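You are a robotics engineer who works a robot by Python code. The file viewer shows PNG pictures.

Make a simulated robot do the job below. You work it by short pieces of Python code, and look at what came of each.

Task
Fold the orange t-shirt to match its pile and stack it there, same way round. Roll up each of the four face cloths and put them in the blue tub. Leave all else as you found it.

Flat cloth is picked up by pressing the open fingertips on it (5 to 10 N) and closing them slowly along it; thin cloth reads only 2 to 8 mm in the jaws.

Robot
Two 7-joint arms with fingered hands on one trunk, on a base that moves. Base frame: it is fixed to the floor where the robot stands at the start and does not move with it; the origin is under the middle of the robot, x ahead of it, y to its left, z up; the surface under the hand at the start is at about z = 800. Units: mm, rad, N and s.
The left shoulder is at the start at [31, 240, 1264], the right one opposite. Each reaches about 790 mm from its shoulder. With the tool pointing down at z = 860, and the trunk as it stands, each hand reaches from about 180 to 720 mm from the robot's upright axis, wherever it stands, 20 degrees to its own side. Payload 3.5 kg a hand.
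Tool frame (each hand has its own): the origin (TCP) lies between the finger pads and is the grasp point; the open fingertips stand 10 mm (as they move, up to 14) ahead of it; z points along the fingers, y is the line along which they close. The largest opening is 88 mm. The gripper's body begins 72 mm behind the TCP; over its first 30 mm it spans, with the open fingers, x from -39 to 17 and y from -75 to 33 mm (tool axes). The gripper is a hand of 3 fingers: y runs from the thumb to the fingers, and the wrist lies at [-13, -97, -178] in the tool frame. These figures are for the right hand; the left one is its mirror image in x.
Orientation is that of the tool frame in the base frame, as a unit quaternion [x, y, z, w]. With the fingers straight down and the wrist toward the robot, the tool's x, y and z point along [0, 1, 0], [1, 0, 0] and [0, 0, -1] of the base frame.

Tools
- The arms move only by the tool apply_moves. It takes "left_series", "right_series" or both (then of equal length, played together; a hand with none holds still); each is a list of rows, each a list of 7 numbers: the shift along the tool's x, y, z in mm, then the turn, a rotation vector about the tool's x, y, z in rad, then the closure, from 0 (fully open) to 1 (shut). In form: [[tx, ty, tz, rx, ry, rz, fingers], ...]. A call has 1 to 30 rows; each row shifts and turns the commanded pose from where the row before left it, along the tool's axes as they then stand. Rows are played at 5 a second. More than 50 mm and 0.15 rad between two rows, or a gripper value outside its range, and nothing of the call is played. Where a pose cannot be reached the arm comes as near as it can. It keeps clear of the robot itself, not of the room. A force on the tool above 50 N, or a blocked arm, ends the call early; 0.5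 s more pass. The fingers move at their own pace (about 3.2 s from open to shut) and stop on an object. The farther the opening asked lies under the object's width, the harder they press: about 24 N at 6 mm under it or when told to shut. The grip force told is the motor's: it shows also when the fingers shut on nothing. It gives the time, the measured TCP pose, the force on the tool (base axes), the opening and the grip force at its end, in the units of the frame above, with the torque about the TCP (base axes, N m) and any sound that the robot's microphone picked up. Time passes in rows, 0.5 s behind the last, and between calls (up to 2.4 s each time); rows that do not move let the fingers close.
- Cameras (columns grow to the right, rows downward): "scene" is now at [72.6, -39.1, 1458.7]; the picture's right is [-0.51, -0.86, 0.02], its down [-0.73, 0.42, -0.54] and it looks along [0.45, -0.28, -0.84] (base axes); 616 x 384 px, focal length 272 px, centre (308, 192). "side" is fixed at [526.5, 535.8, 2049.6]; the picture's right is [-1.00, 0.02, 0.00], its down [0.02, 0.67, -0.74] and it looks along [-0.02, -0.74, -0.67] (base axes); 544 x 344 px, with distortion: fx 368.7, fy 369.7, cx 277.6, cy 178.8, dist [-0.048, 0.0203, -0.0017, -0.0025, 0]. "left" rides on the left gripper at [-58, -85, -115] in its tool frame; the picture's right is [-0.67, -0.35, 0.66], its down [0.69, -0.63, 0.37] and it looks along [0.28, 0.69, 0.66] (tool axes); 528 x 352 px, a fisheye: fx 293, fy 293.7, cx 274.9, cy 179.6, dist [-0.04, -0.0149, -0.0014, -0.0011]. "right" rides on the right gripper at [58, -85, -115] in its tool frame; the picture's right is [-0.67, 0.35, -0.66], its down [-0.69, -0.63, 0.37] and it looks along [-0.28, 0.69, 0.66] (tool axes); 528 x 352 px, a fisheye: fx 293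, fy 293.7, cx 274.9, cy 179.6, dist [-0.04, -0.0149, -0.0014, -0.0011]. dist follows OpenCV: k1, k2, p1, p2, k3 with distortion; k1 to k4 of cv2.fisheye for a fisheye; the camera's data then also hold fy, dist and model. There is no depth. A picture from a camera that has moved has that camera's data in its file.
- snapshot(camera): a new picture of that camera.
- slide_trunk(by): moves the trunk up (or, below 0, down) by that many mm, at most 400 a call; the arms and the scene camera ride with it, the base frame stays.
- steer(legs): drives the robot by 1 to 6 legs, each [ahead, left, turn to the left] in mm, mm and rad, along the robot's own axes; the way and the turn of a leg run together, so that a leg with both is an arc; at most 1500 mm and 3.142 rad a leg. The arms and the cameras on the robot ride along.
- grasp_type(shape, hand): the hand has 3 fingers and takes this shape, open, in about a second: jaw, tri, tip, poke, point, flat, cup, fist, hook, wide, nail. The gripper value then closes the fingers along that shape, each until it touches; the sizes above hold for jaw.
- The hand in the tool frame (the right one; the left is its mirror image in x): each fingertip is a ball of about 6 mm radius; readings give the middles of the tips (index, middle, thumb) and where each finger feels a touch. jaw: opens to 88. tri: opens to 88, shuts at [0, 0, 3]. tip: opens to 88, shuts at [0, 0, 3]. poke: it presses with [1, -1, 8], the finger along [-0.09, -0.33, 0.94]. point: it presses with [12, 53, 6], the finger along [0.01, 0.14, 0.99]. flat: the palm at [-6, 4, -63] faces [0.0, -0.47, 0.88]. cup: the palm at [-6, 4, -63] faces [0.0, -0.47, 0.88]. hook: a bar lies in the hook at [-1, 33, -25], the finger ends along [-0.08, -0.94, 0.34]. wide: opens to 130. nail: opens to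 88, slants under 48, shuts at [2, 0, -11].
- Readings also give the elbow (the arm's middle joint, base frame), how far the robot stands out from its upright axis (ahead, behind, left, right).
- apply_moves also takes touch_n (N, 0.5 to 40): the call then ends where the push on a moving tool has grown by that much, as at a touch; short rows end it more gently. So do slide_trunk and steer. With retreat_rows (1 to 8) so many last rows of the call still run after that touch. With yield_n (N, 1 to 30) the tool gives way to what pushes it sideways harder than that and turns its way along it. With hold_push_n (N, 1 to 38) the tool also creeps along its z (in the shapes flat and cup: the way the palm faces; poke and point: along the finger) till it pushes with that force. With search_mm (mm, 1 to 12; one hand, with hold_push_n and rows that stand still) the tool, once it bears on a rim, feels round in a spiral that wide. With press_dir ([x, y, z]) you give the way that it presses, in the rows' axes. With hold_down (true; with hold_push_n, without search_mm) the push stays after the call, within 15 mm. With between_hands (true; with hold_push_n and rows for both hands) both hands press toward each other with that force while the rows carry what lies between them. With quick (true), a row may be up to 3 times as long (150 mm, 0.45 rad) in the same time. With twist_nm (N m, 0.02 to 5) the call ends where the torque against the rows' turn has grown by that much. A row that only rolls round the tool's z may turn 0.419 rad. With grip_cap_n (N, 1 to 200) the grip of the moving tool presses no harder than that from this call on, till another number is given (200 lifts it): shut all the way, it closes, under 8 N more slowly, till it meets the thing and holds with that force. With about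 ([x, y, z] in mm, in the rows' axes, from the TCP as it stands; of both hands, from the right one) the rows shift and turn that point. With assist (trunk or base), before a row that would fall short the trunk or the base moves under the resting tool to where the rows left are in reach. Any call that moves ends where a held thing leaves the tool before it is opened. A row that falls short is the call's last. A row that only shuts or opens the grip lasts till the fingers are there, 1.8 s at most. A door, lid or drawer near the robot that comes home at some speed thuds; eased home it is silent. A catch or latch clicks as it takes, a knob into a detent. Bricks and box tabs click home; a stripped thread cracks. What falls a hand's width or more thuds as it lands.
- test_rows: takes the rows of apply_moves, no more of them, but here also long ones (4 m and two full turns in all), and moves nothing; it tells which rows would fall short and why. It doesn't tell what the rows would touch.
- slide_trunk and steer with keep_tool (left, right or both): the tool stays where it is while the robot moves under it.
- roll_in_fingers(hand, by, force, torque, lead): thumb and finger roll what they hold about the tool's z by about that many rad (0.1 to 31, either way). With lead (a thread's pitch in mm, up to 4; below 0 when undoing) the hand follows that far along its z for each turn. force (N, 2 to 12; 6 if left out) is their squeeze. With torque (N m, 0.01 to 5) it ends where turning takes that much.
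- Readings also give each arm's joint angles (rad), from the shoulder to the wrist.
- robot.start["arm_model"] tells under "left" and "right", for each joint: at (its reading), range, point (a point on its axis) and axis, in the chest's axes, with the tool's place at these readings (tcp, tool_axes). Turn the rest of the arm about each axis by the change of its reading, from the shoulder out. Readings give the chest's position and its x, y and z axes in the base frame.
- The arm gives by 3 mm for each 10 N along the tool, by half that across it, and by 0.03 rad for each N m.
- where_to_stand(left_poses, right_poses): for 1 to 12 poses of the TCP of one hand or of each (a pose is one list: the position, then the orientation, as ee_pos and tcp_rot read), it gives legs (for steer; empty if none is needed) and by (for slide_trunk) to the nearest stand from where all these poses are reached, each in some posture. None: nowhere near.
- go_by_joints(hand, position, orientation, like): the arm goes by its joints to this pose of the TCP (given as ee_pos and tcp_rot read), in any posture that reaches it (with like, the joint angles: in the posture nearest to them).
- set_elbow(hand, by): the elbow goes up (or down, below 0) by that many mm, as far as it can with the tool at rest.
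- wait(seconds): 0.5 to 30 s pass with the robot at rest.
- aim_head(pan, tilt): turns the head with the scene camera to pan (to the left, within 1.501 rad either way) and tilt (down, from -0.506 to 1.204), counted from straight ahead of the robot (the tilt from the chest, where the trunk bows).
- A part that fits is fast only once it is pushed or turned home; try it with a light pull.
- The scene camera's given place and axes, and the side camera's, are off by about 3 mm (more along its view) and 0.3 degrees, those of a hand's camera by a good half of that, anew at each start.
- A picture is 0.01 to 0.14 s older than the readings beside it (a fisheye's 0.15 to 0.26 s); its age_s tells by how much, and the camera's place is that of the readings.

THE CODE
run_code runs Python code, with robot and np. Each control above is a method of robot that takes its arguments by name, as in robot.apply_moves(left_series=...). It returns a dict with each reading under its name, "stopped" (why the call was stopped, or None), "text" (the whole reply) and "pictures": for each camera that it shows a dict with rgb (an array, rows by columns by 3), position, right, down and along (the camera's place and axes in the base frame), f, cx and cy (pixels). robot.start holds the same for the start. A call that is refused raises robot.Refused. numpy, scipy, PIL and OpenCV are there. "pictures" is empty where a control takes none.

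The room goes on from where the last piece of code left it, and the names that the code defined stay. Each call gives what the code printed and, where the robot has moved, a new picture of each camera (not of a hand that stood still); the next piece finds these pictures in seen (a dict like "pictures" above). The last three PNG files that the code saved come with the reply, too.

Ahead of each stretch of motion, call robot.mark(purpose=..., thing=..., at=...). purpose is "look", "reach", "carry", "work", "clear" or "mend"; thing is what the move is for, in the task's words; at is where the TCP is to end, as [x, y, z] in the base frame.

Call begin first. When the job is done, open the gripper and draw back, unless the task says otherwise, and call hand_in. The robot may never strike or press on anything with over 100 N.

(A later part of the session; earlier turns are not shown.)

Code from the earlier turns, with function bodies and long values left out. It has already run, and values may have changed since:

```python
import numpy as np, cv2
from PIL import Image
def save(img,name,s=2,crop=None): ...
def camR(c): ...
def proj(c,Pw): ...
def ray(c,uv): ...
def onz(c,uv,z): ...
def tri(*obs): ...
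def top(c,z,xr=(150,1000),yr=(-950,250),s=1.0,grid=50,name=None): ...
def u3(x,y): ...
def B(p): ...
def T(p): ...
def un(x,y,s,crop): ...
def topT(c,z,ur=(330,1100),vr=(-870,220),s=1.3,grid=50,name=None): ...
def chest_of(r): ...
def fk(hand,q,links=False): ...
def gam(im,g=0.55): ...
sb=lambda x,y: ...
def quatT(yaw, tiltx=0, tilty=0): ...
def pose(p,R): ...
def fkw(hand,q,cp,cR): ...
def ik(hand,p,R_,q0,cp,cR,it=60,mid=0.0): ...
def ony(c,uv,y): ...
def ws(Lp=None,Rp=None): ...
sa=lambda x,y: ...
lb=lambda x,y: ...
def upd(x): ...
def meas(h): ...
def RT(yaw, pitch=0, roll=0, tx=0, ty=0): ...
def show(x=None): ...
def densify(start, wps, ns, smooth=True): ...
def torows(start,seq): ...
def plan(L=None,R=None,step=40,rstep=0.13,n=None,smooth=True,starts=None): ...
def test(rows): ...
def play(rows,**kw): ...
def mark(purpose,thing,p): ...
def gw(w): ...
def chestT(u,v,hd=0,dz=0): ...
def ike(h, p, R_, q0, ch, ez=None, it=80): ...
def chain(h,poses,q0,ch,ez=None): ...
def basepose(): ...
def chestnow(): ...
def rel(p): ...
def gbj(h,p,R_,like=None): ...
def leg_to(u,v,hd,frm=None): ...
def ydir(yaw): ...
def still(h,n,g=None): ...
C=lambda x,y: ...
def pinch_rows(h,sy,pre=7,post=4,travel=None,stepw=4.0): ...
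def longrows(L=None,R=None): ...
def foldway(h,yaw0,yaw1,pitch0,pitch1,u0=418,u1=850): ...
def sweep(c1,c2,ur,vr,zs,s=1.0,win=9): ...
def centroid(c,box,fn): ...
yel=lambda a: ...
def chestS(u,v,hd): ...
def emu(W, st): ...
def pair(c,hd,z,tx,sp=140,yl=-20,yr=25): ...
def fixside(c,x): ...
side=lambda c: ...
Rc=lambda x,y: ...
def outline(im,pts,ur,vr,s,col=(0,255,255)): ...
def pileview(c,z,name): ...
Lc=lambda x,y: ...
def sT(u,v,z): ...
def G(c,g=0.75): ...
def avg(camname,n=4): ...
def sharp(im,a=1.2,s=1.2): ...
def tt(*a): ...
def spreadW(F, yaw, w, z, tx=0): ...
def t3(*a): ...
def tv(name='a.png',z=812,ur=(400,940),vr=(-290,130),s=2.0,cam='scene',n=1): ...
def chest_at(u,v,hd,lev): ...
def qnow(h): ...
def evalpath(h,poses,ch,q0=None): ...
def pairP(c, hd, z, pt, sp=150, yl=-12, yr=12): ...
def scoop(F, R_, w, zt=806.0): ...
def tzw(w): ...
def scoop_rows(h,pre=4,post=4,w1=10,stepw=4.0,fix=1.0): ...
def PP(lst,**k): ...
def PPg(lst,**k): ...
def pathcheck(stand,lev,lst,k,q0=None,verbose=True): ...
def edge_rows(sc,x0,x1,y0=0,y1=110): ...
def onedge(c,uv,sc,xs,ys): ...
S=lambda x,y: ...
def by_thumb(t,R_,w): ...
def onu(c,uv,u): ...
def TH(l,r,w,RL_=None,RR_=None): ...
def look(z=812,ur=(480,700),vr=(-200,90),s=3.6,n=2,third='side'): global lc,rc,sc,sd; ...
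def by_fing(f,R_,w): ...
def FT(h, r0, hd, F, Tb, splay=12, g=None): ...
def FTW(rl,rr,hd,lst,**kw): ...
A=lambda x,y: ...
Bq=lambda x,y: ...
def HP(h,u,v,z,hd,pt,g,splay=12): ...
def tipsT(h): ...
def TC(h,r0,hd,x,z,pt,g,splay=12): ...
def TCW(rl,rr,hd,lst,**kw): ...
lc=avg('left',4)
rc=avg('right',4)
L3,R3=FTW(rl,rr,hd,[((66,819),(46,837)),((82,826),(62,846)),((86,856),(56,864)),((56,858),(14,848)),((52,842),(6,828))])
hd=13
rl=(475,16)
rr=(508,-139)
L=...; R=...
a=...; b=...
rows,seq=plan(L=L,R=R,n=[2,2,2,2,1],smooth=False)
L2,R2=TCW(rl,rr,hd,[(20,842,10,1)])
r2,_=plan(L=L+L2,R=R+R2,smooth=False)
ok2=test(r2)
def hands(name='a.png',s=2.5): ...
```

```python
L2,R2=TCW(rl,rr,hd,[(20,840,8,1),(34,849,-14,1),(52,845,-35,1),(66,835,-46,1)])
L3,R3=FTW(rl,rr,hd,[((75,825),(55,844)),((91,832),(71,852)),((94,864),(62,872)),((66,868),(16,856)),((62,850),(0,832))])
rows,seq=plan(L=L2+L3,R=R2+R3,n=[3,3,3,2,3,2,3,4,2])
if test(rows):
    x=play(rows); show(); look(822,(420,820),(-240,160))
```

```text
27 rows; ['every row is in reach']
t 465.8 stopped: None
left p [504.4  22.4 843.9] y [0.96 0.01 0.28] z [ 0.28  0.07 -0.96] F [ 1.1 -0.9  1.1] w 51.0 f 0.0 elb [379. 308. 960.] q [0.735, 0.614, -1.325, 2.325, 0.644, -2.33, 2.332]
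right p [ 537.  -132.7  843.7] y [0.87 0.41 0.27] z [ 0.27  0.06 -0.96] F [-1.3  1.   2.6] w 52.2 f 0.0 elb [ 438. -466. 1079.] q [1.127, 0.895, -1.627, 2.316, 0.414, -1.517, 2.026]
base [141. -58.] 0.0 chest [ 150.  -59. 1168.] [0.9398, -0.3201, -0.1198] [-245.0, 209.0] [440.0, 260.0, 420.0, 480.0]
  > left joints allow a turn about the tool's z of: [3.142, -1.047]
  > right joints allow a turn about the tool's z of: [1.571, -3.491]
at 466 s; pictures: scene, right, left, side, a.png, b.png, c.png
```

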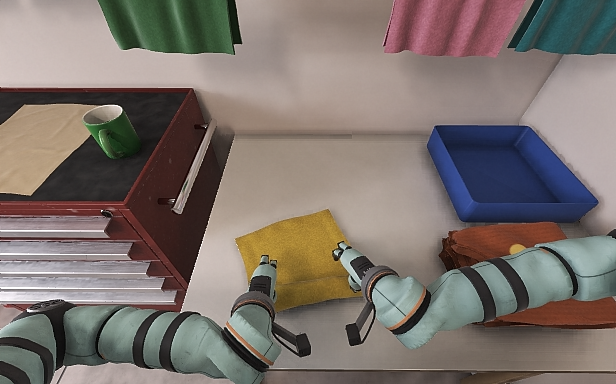

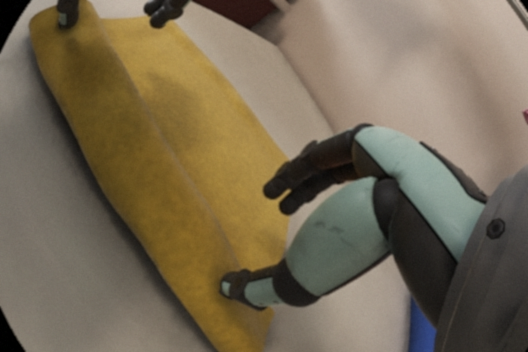

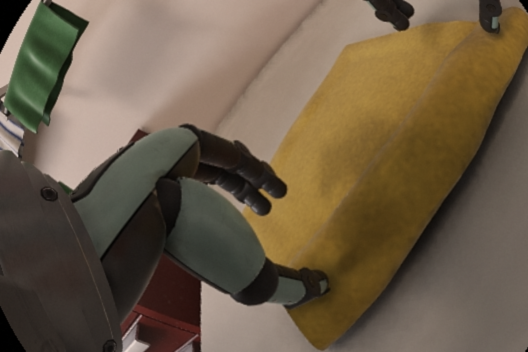

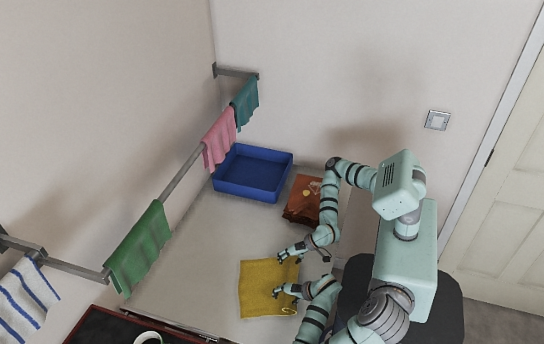

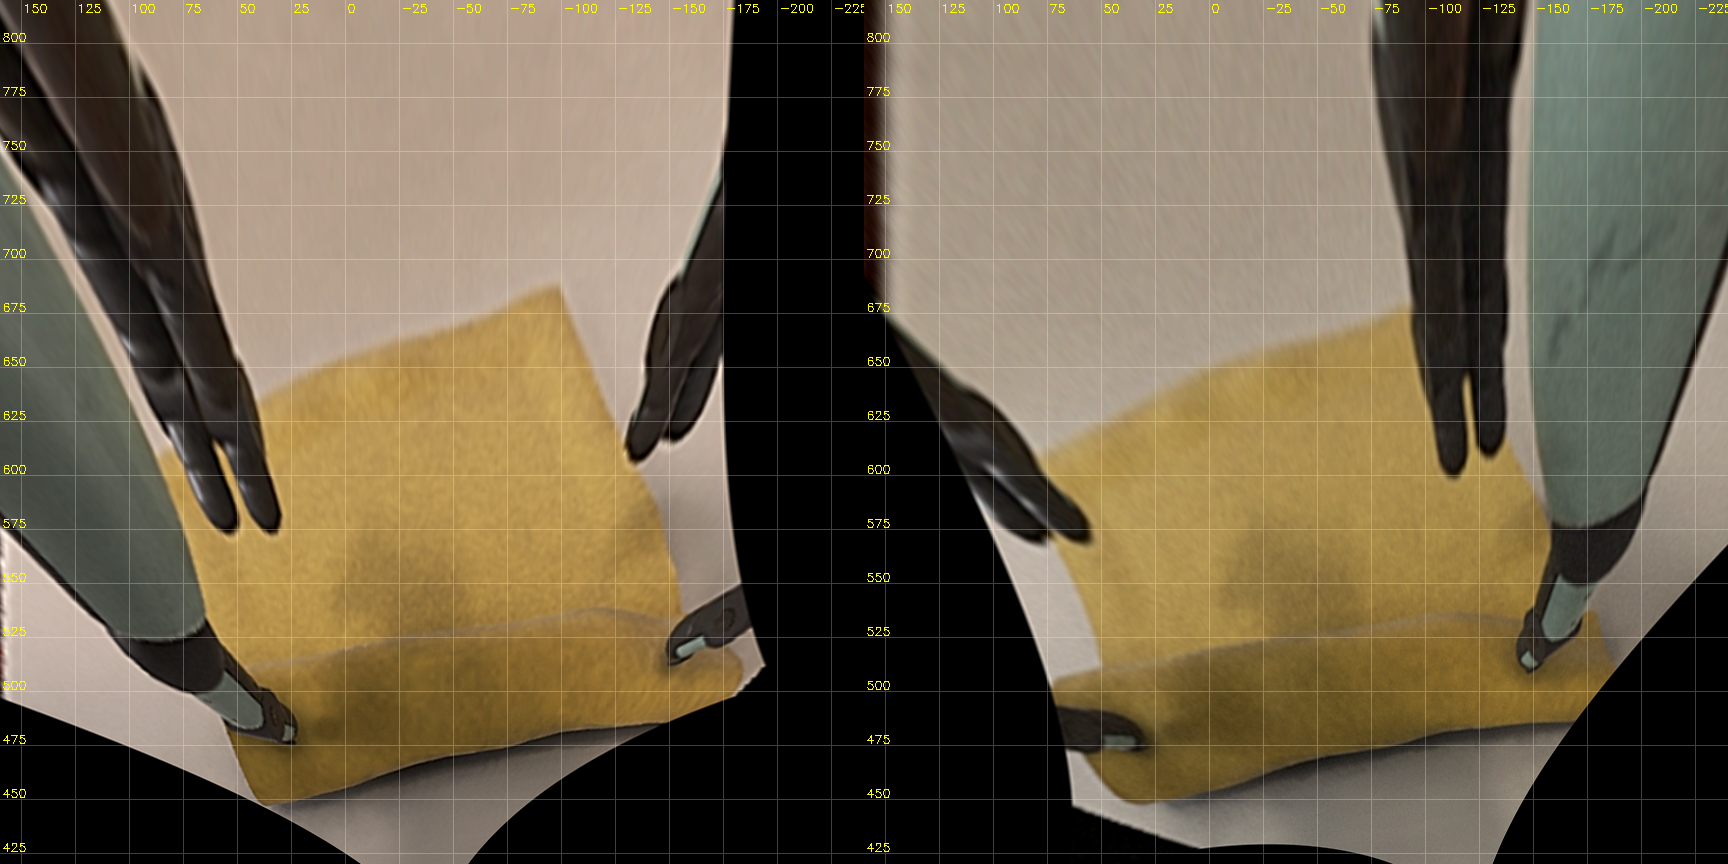

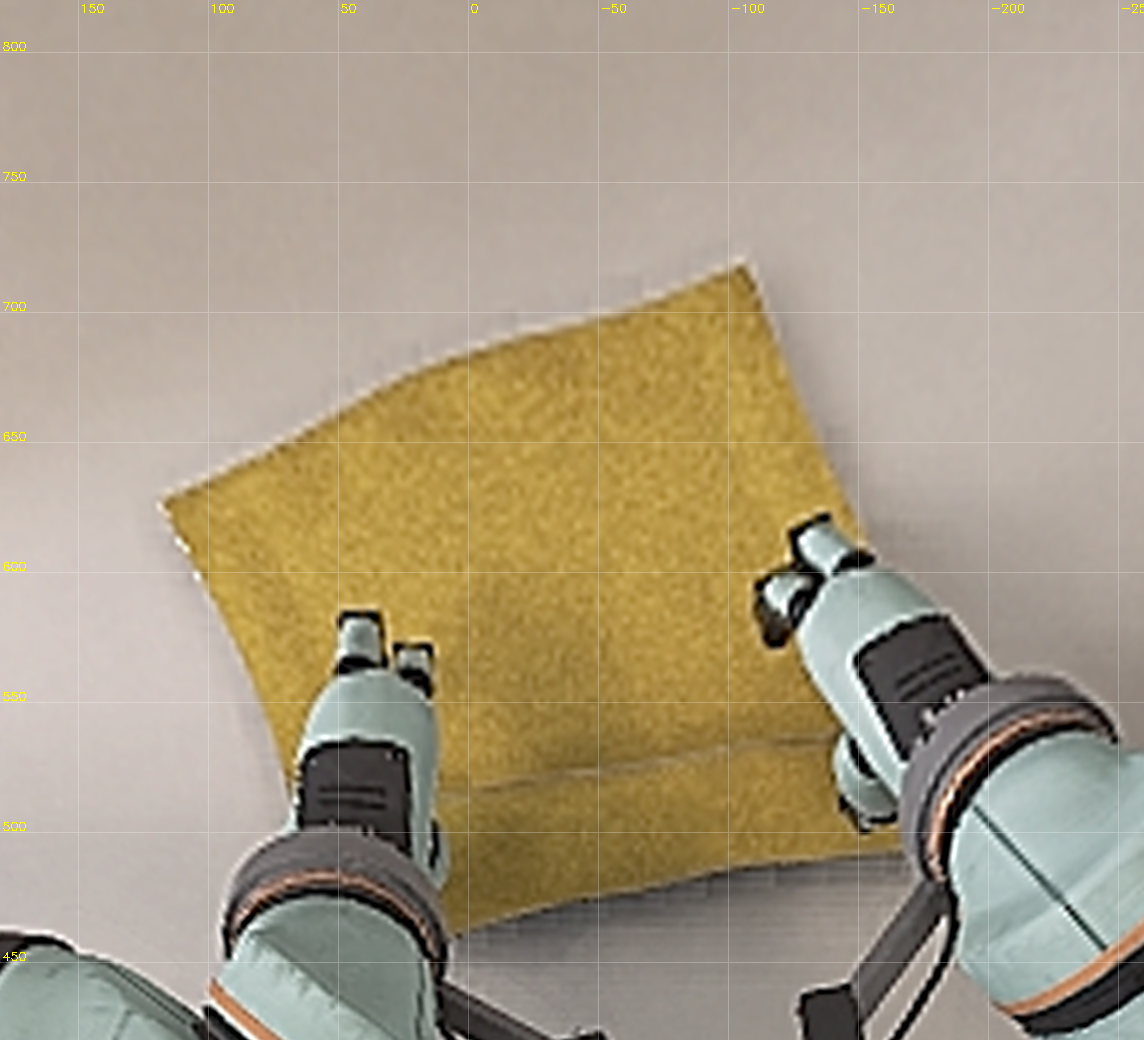

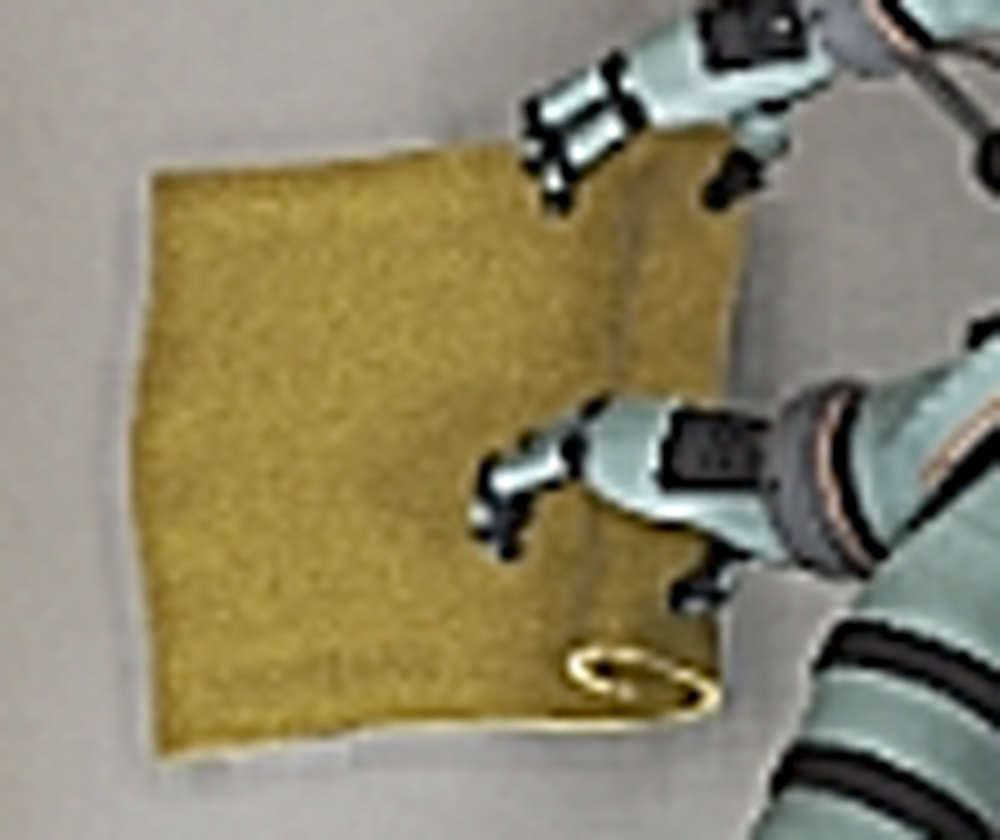

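```python
hd=12; rl=(456,12); rr=(489,-142)
L,R=FTW(rl,rr,hd,[((58,853),(4,838)),((34,846),(-17,830)),((32,820),(-17,807.3)),((32,819),(-5,807.2)),((32,818.5),(8,807.6)),((30,818),(11,809),1.0)])
rows,seq=plan(L=L,R=R,n=[2,2,3,2,2,1],smooth=False)
for h in rows: rows[h]+=[[0,0,0,0,0,0,1.0]]*3
L2,R2=TCW(rl,rr,hd,[(27,845,10,1),(48,866,-10,1)])
r2,_=plan(L=L+L2,R=R+R2,smooth=False); ok2=test(r2)
if ok2:
    mark('mend','yellow face cloth',L2[-1][0]); x=play(rows); show()
    rows,seq=plan(L=L2,R=R2,n=[3,3]); x=play(rows); show()
    look(822,(420,820),(-240,160)); hands(s=2.2)
```

```text
12 rows; ['every row is in reach']
t 469.3 stopped: None
left p [475.1  15.5 817.2] y [ 0.91 -0.02  0.42] z [ 0.42  0.09 -0.9 ] F [-0.7 -2.   2.3] w 0.0 f 10.1 elb [364. 296. 943.] q [0.691, 0.559, -1.546, 2.255, 0.384, -2.398, 2.461]
right p [ 508.1 -137.8  816.9] y [0.82 0.39 0.42] z [ 0.42  0.09 -0.9 ] F [-2.8  0.8  3.9] w 0.0 f 18.2 elb [ 410. -470. 1033.] q [0.953, 0.85, -1.73, 2.299, 0.049, -1.644, 2.152]
base [141. -58.] 0.0 chest [ 149.  -59. 1169.] [0.94, -0.3201, -0.118] [-245.0, 209.0] [390.0, 260.0, 420.0, 480.0]
  > left_mean force: [-1.32, -1.23, 1.63]
  > right_mean force: [-2.54, 1.46, 3.13]
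  > left joints allow a turn about the tool's z of: [2.967, -1.222]
  > right joints allow a turn about the tool's z of: [1.745, -3.316]
t 471.5 stopped: None
left p [502.5  22.4 865.5] y [ 0.99 -0.   -0.17] z [-0.17 -0.03 -0.98] F [-0.2 -0.5 -0.6] w 0.0 f 23.9 elb [394. 315. 979.] q [0.773, 0.642, -0.962, 2.297, 1.311, -2.281, 2.204]
right p [ 536.1 -131.6  866.3] y [ 0.9   0.4  -0.17] z [-0.17 -0.04 -0.98] F [-1.6  0.5 -0.1] w 0.0 f 24.4 elb [ 468. -449. 1146.] q [1.386, 0.911, -1.55, 2.194, 1.168, -1.33, 1.761]
base [141. -58.] 0.0 chest [ 151.  -59. 1168.] [0.9398, -0.3201, -0.1198] [-245.0, 209.0] [440.0, 260.0, 440.0, 460.0]
  > left joints allow a turn about the tool's z of: [5.76, -0.349]
  > right joints allow a turn about the tool's z of: [0.873, -2.618]
at 471 s; pictures: scene, right, left, side, b.png, c.png, a.png
```

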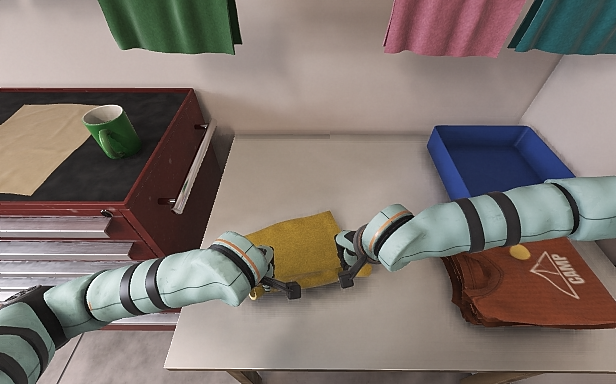

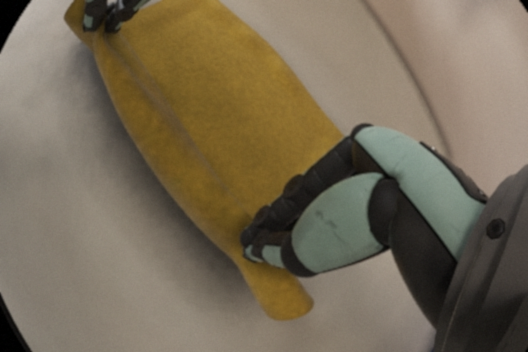

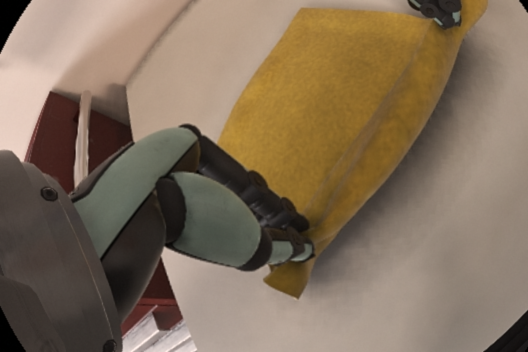

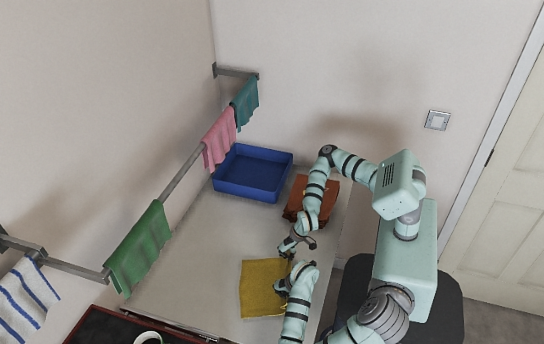

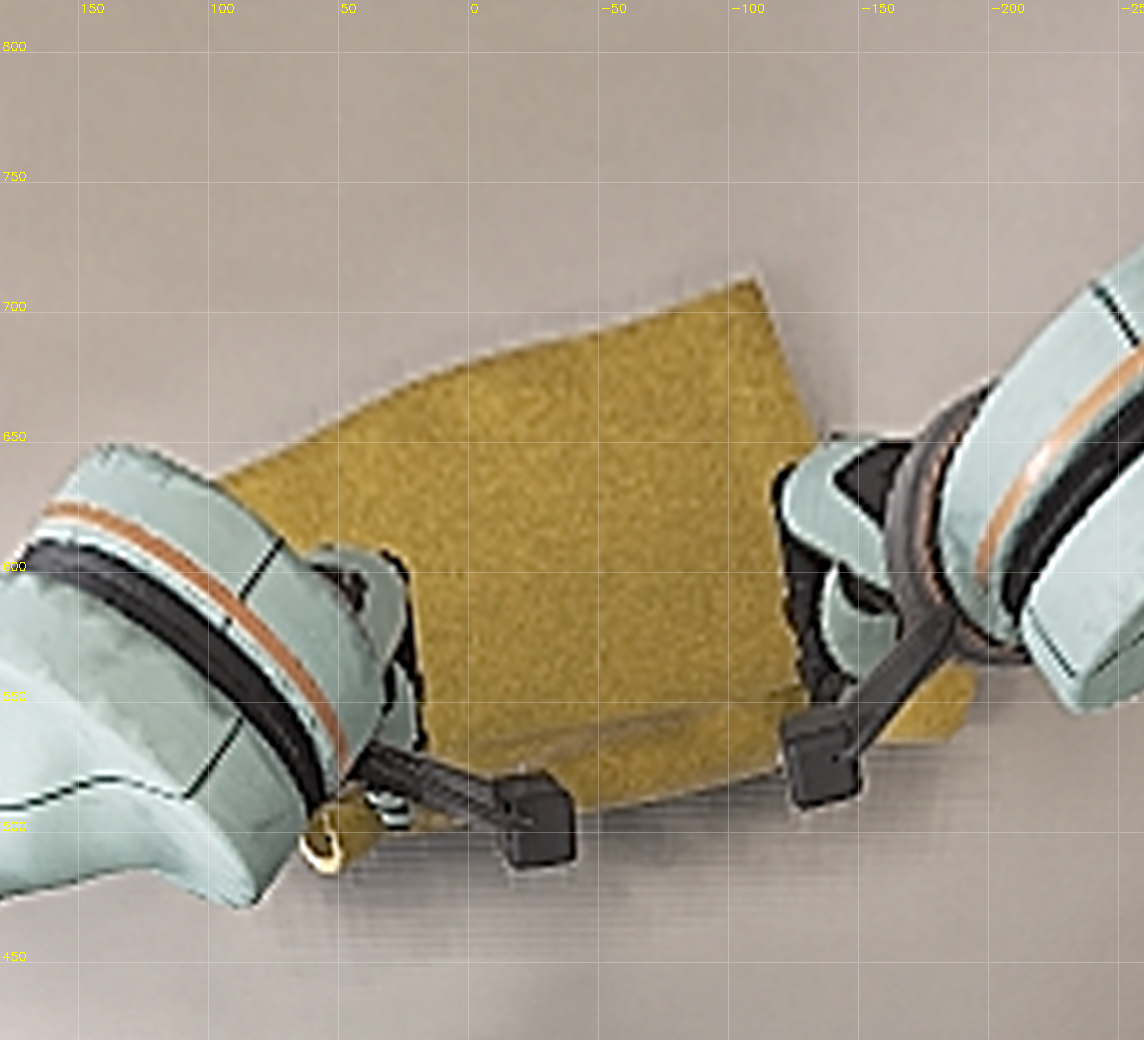

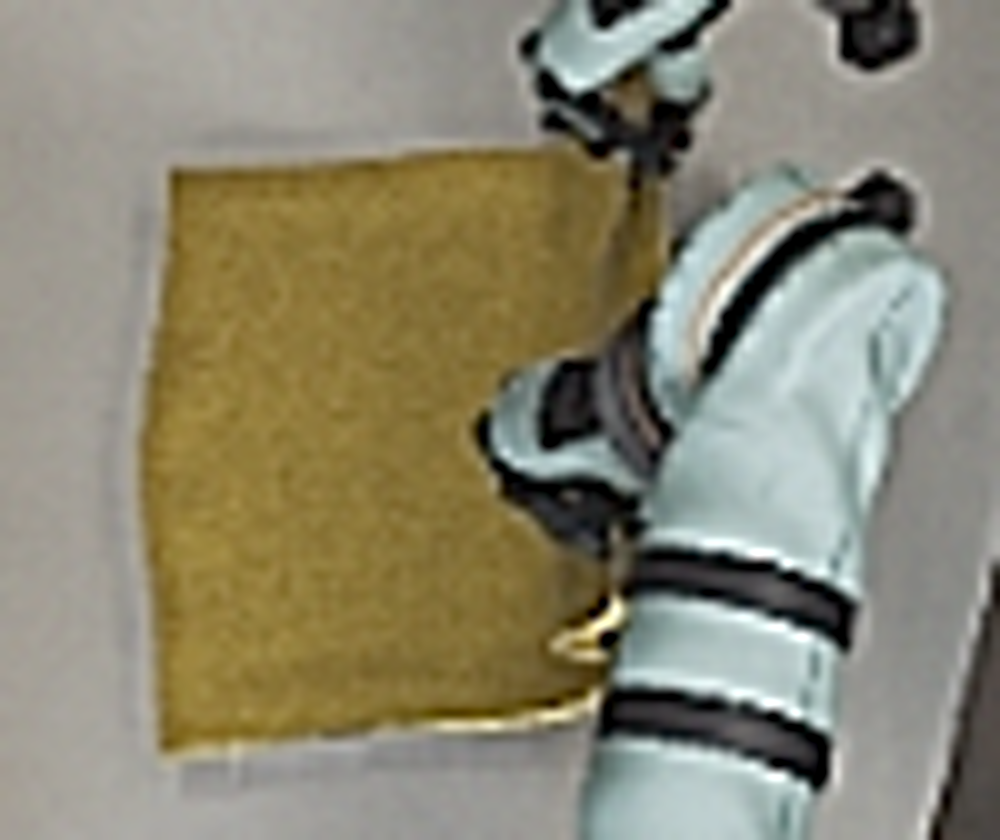

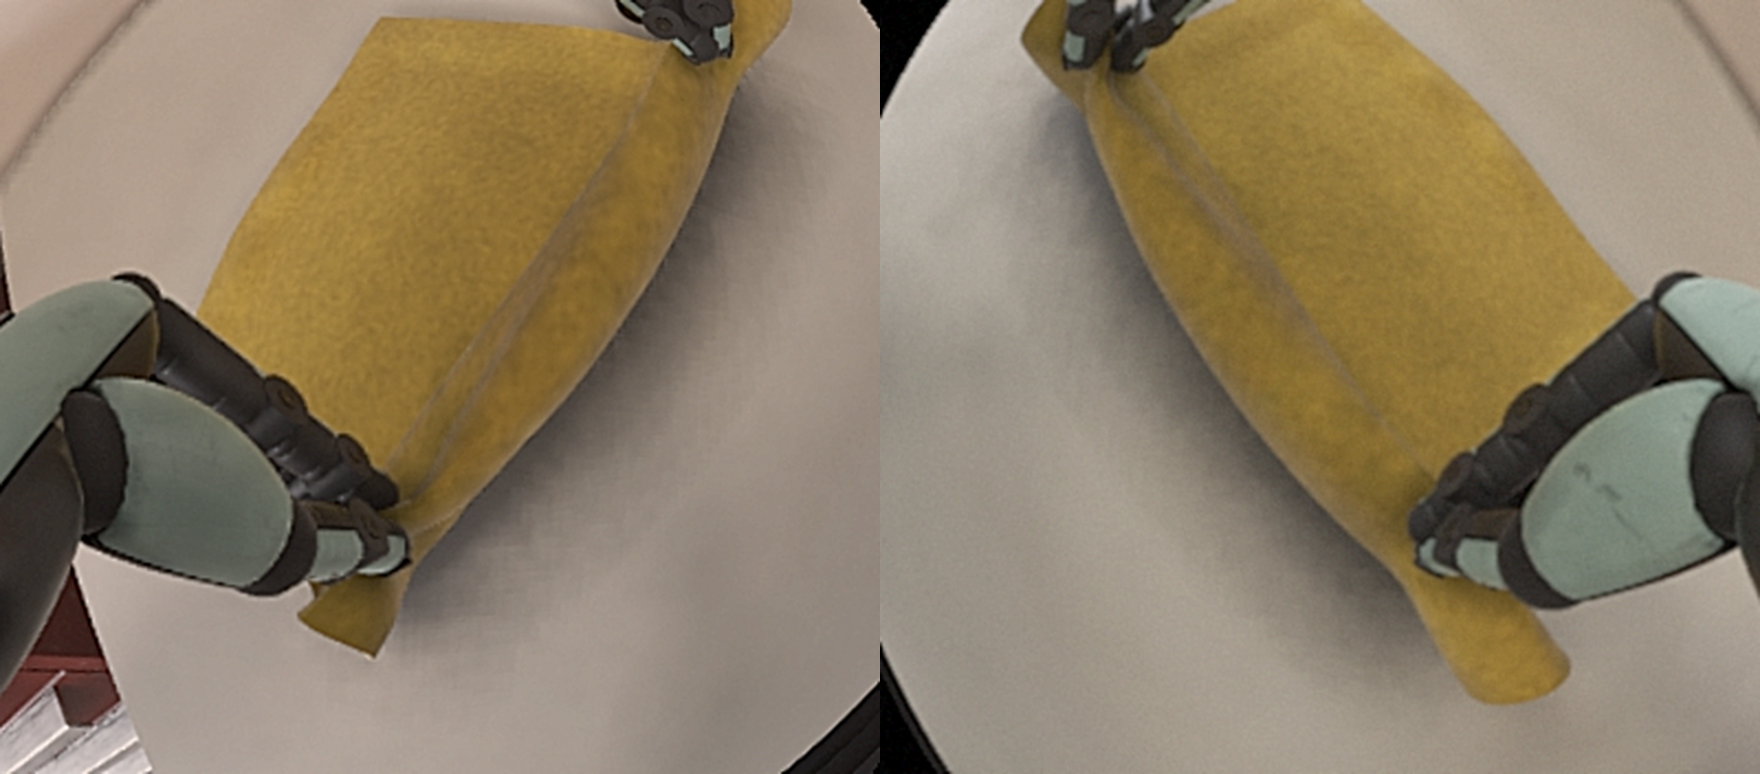

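```python
L2,R2=TCW(rl,rr,hd,[(70,864,-25,1),(93,855,-38,1),(110,836,-46,1)])
rows,seq=plan(L=L2,R=R2,n=[2,2,3])
if test(rows):
    mark('work','yellow face cloth',L2[-1][0]); x=play(rows); show(); look(822,(420,820),(-240,160)); hands(s=2.2)
```

```text
8 rows; ['every row is in reach']
t 473.6 stopped: None
left p [564.   35.6 835.9] y [ 0.71 -0.06 -0.7 ] z [-0.7  -0.15 -0.7 ] F [-1.1 -2.7 -0.5] w 0.0 f 24.8 elb [423. 291. 996.] q [0.876, 0.571, -0.761, 1.609, 1.848, -2.096, 1.71]
right p [ 596.9 -119.   835.7] y [ 0.62  0.35 -0.7 ] z [-0.7  -0.15 -0.7 ] F [-2.  -0.3 -1.5] w 0.0 f 23.9 elb [ 502. -353. 1131.] q [1.461, 0.576, -1.559, 1.302, 2.164, -1.464, 1.016]
base [141. -58.] 0.0 chest [ 151.  -58. 1169.] [0.9398, -0.3201, -0.1198] [-245.0, 209.0] [580.0, 260.0, 420.0, 370.0]
  > left joints allow a turn about the tool's z of: [1.92, -1.396]
  > right joints allow a turn about the tool's z of: [1.571, -1.222]
at 474 s; pictures: scene, right, left, side, b.png, c.png, a.png
```

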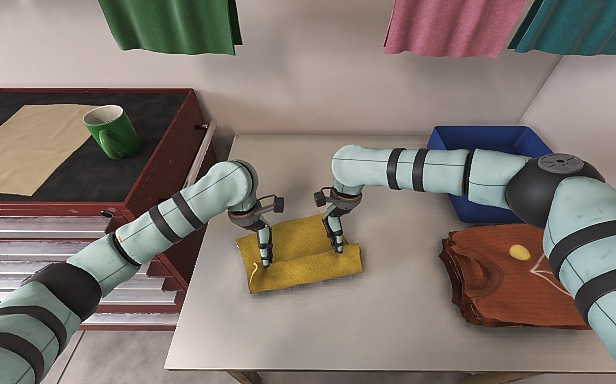

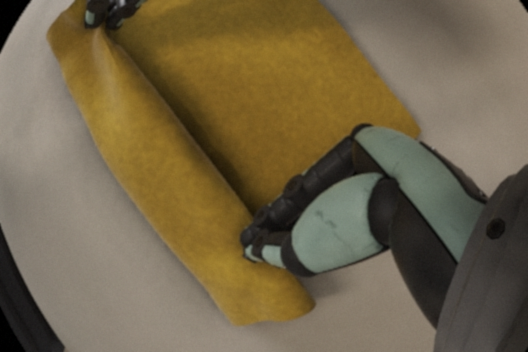

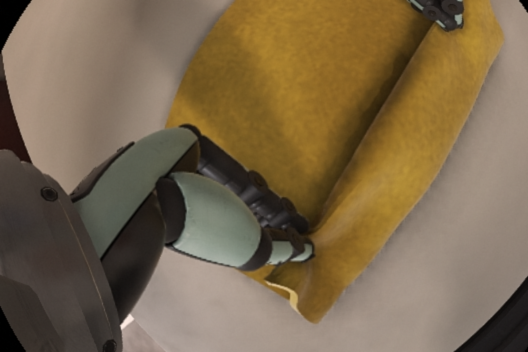

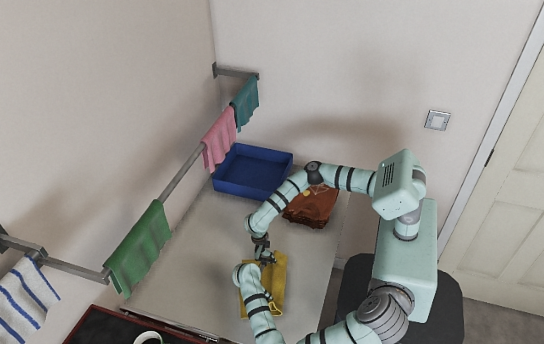

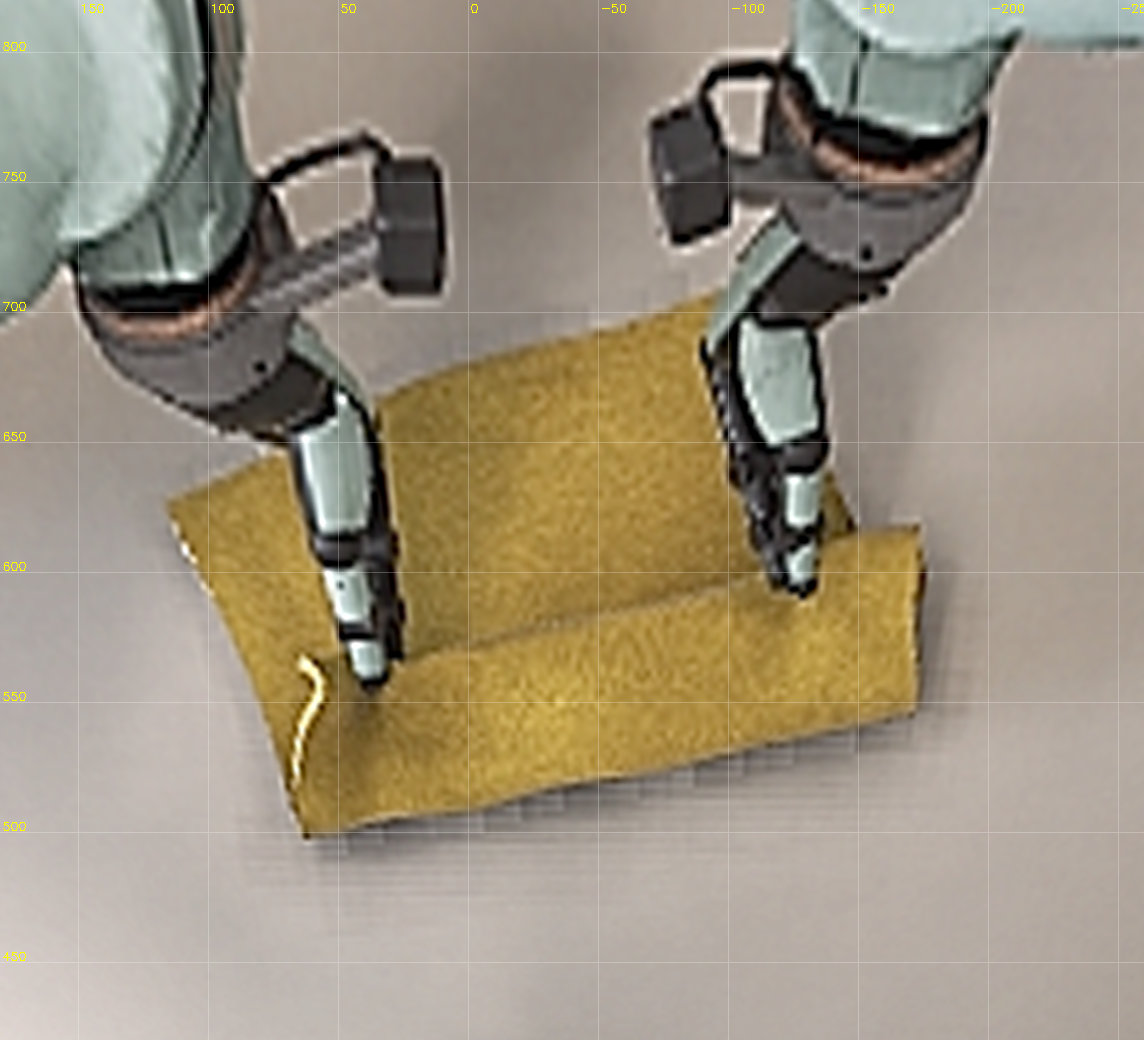

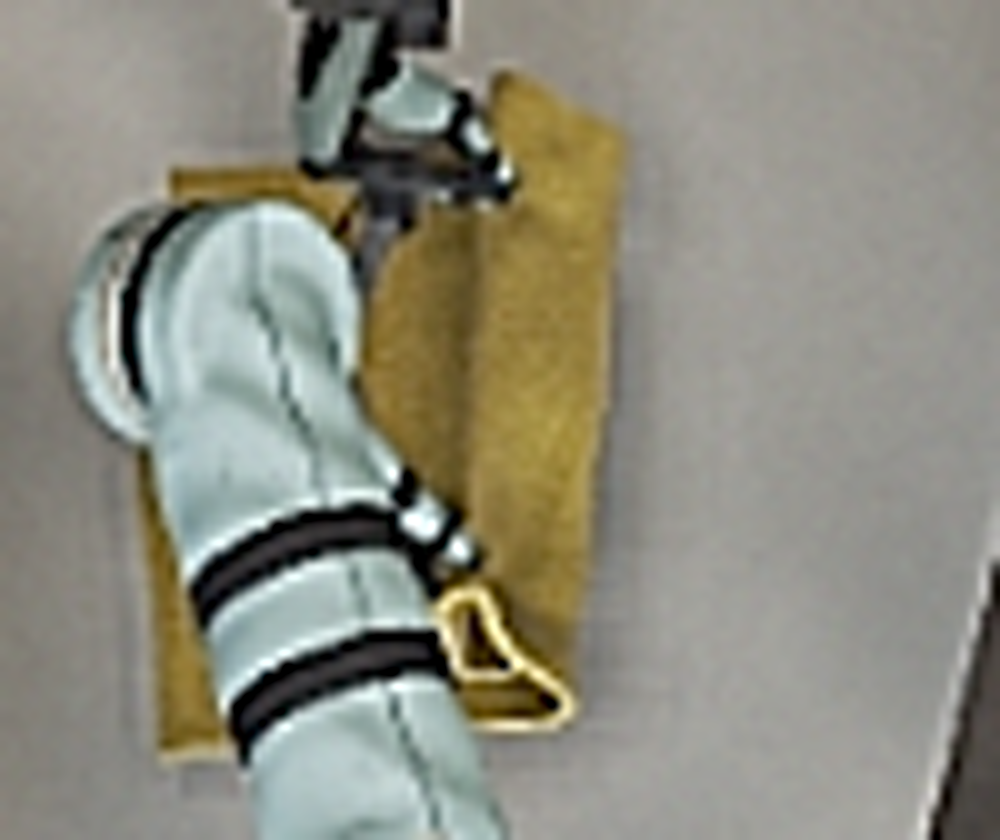

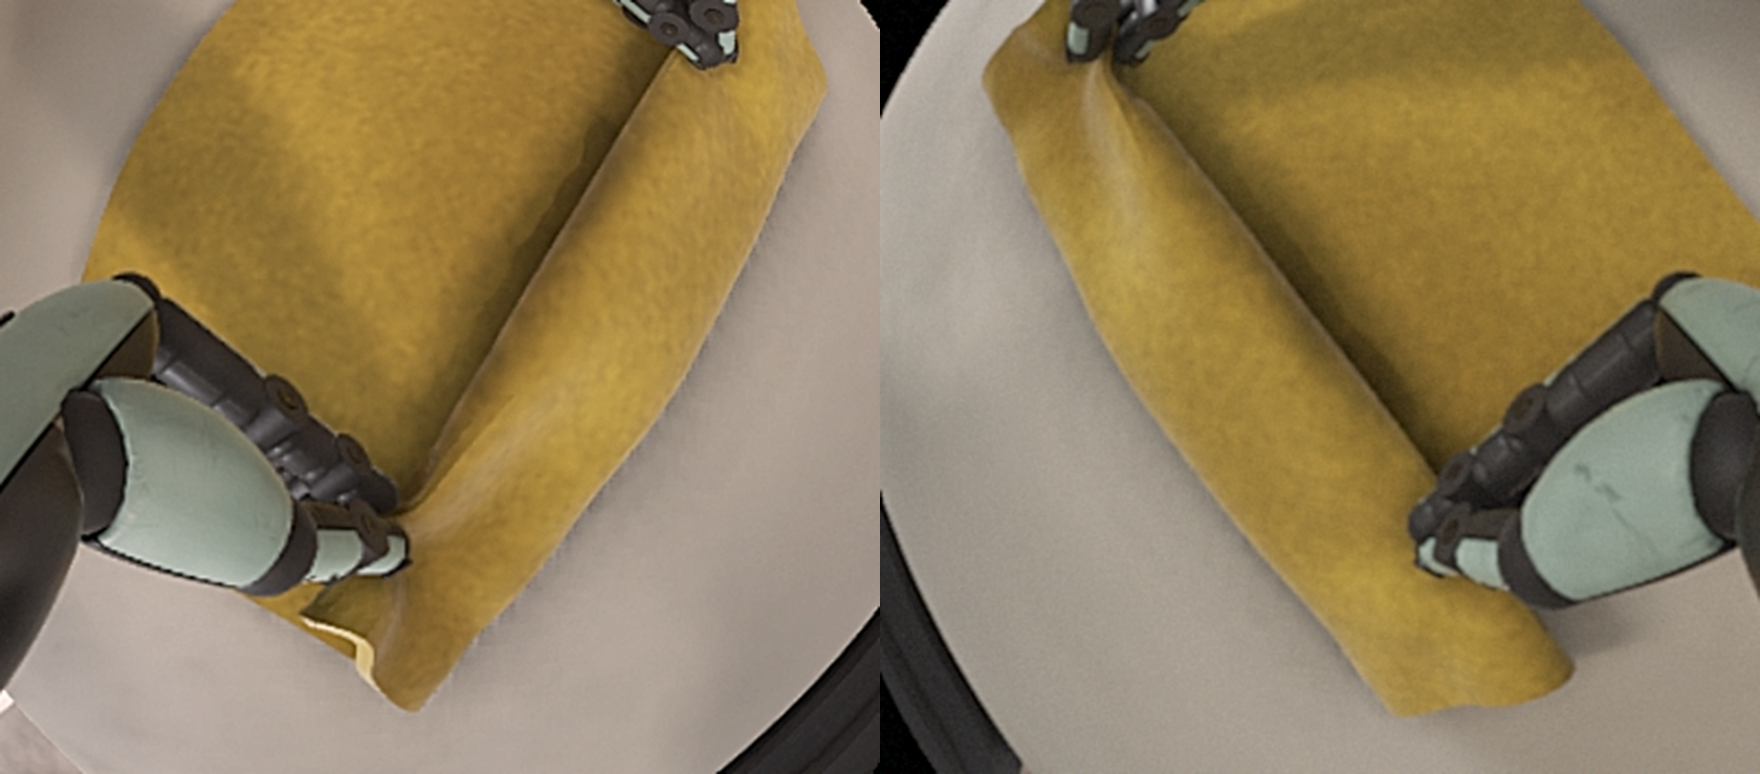

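```python
lc=avg('left',3); rc=avg('right',3); sd=avg('side',8); sc=avg('scene',4)
q=proj(side(sd),B([540,65,820])).round().astype(int)
save(gam(sd['rgb'],0.8),'c.png',28,(q[0]-16,q[1]-16,q[0]+16,q[1]+14))
save(gam(sharp(lc['rgb']),0.7),'a.png',9,(235,230,345,335))
q=proj(sc,B([540,65,820])).round().astype(int)
save(gam(sc['rgb'],0.8),'b.png',16,(q[0]-25,q[1]-30,q[0]+35,q[1]+25))
```

```text
at 474 s; pictures: c.png, a.png, b.png
```

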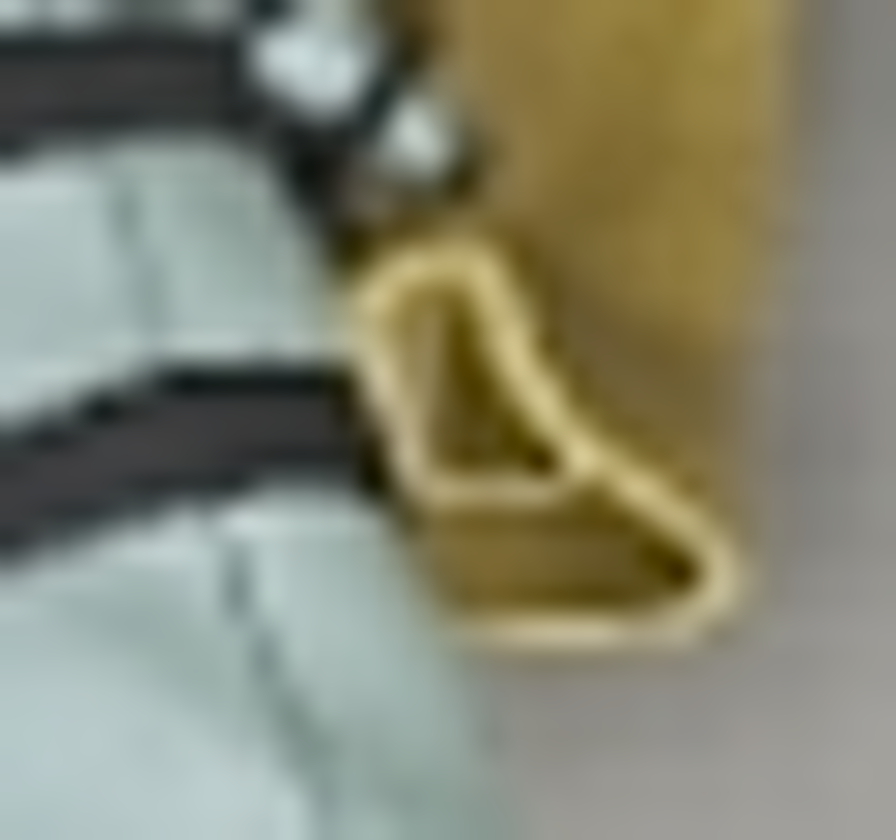

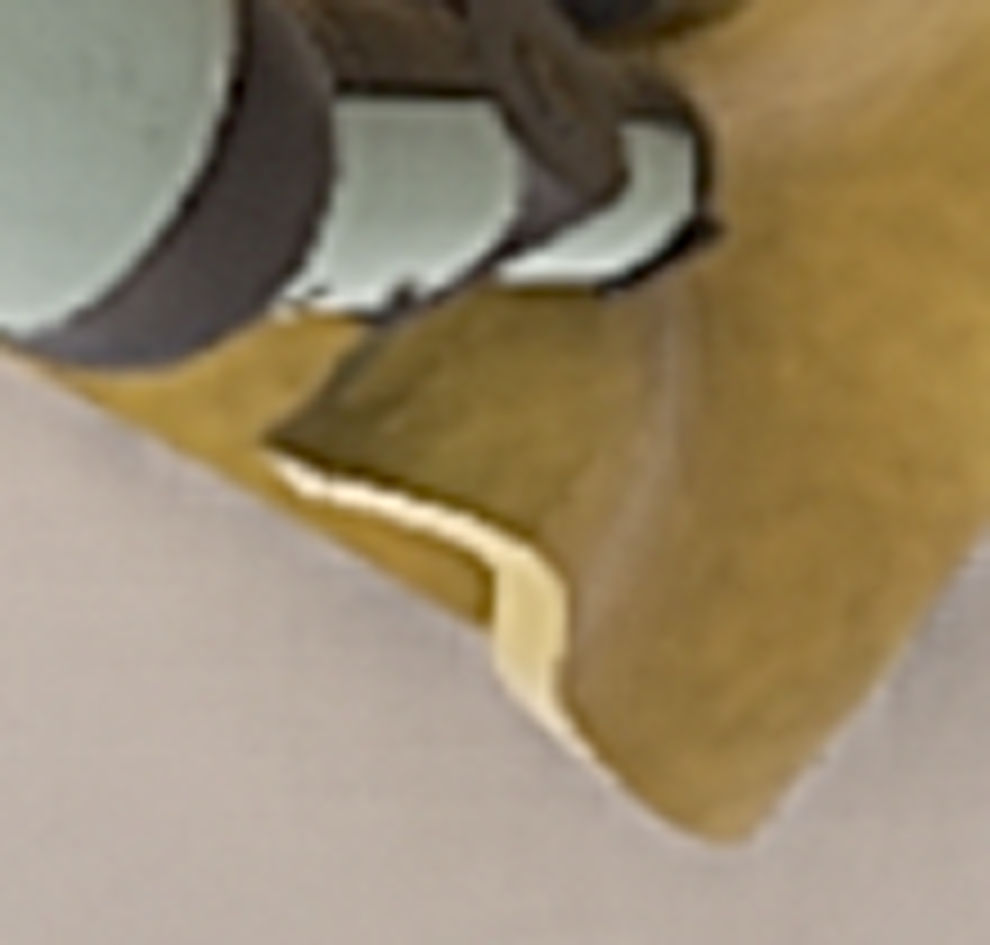

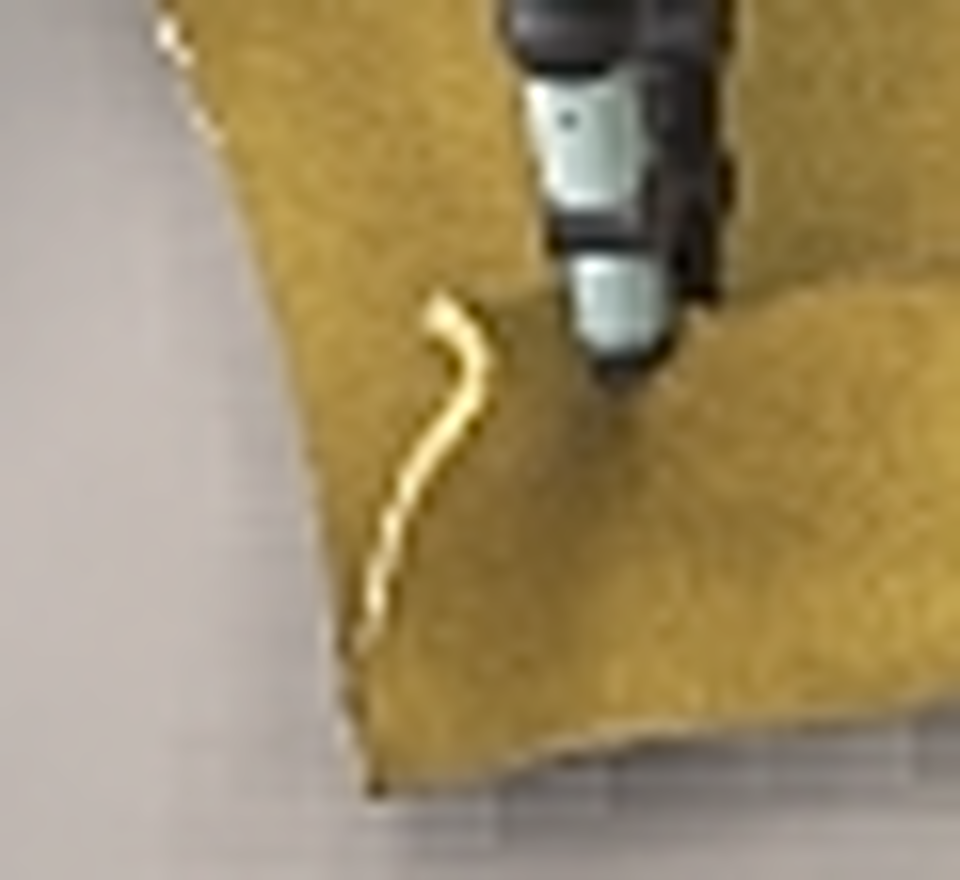

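```python
L2,R2=TCW(rl,rr,hd,[(111,828,-49,1),(106,822,-50,1)])
L3,R3=FTW(rl,rr,hd,[((113,816),(95,836)),((124,826),(104,848)),((126,858),(96,868)),((104,868),(52,858))])
rows,seq=plan(L=L2+L3,R=R2+R3,n=[1,2,3,2,3,4])
if test(rows):
    x=play(rows); show(); look(822,(440,820),(-240,160))
```

```text
16 rows; ['every row is in reach']
t 477.4 stopped: None
left p [531.5  27.4 866.5] y [ 0.98 -0.    0.19] z [ 0.19  0.04 -0.98] F [ 0.5 -0.8 -0.5] w 39.7 f 0.1 elb [371. 311. 956.] q [0.681, 0.611, -1.066, 2.321, 0.756, -2.227, 2.08]
right p [ 564.3 -126.9  866.3] y [0.9  0.4  0.19] z [ 0.19  0.04 -0.98] F [-0.4  0.7  0.9] w 44.9 f 0.0 elb [ 456. -457. 1115.] q [1.271, 0.902, -1.59, 2.26, 0.642, -1.428, 1.974]
base [141. -58.] 0.0 chest [ 150.  -59. 1169.] [0.9399, -0.32, -0.1191] [-245.0, 209.0] [480.0, 260.0, 430.0, 470.0]
  > left joints allow a turn about the tool's z of: [5.934, -0.873]
  > right joints allow a turn about the tool's z of: [0.873, -3.142]
at 478 s; pictures: scene, right, left, side, a.png, b.png, c.png
```

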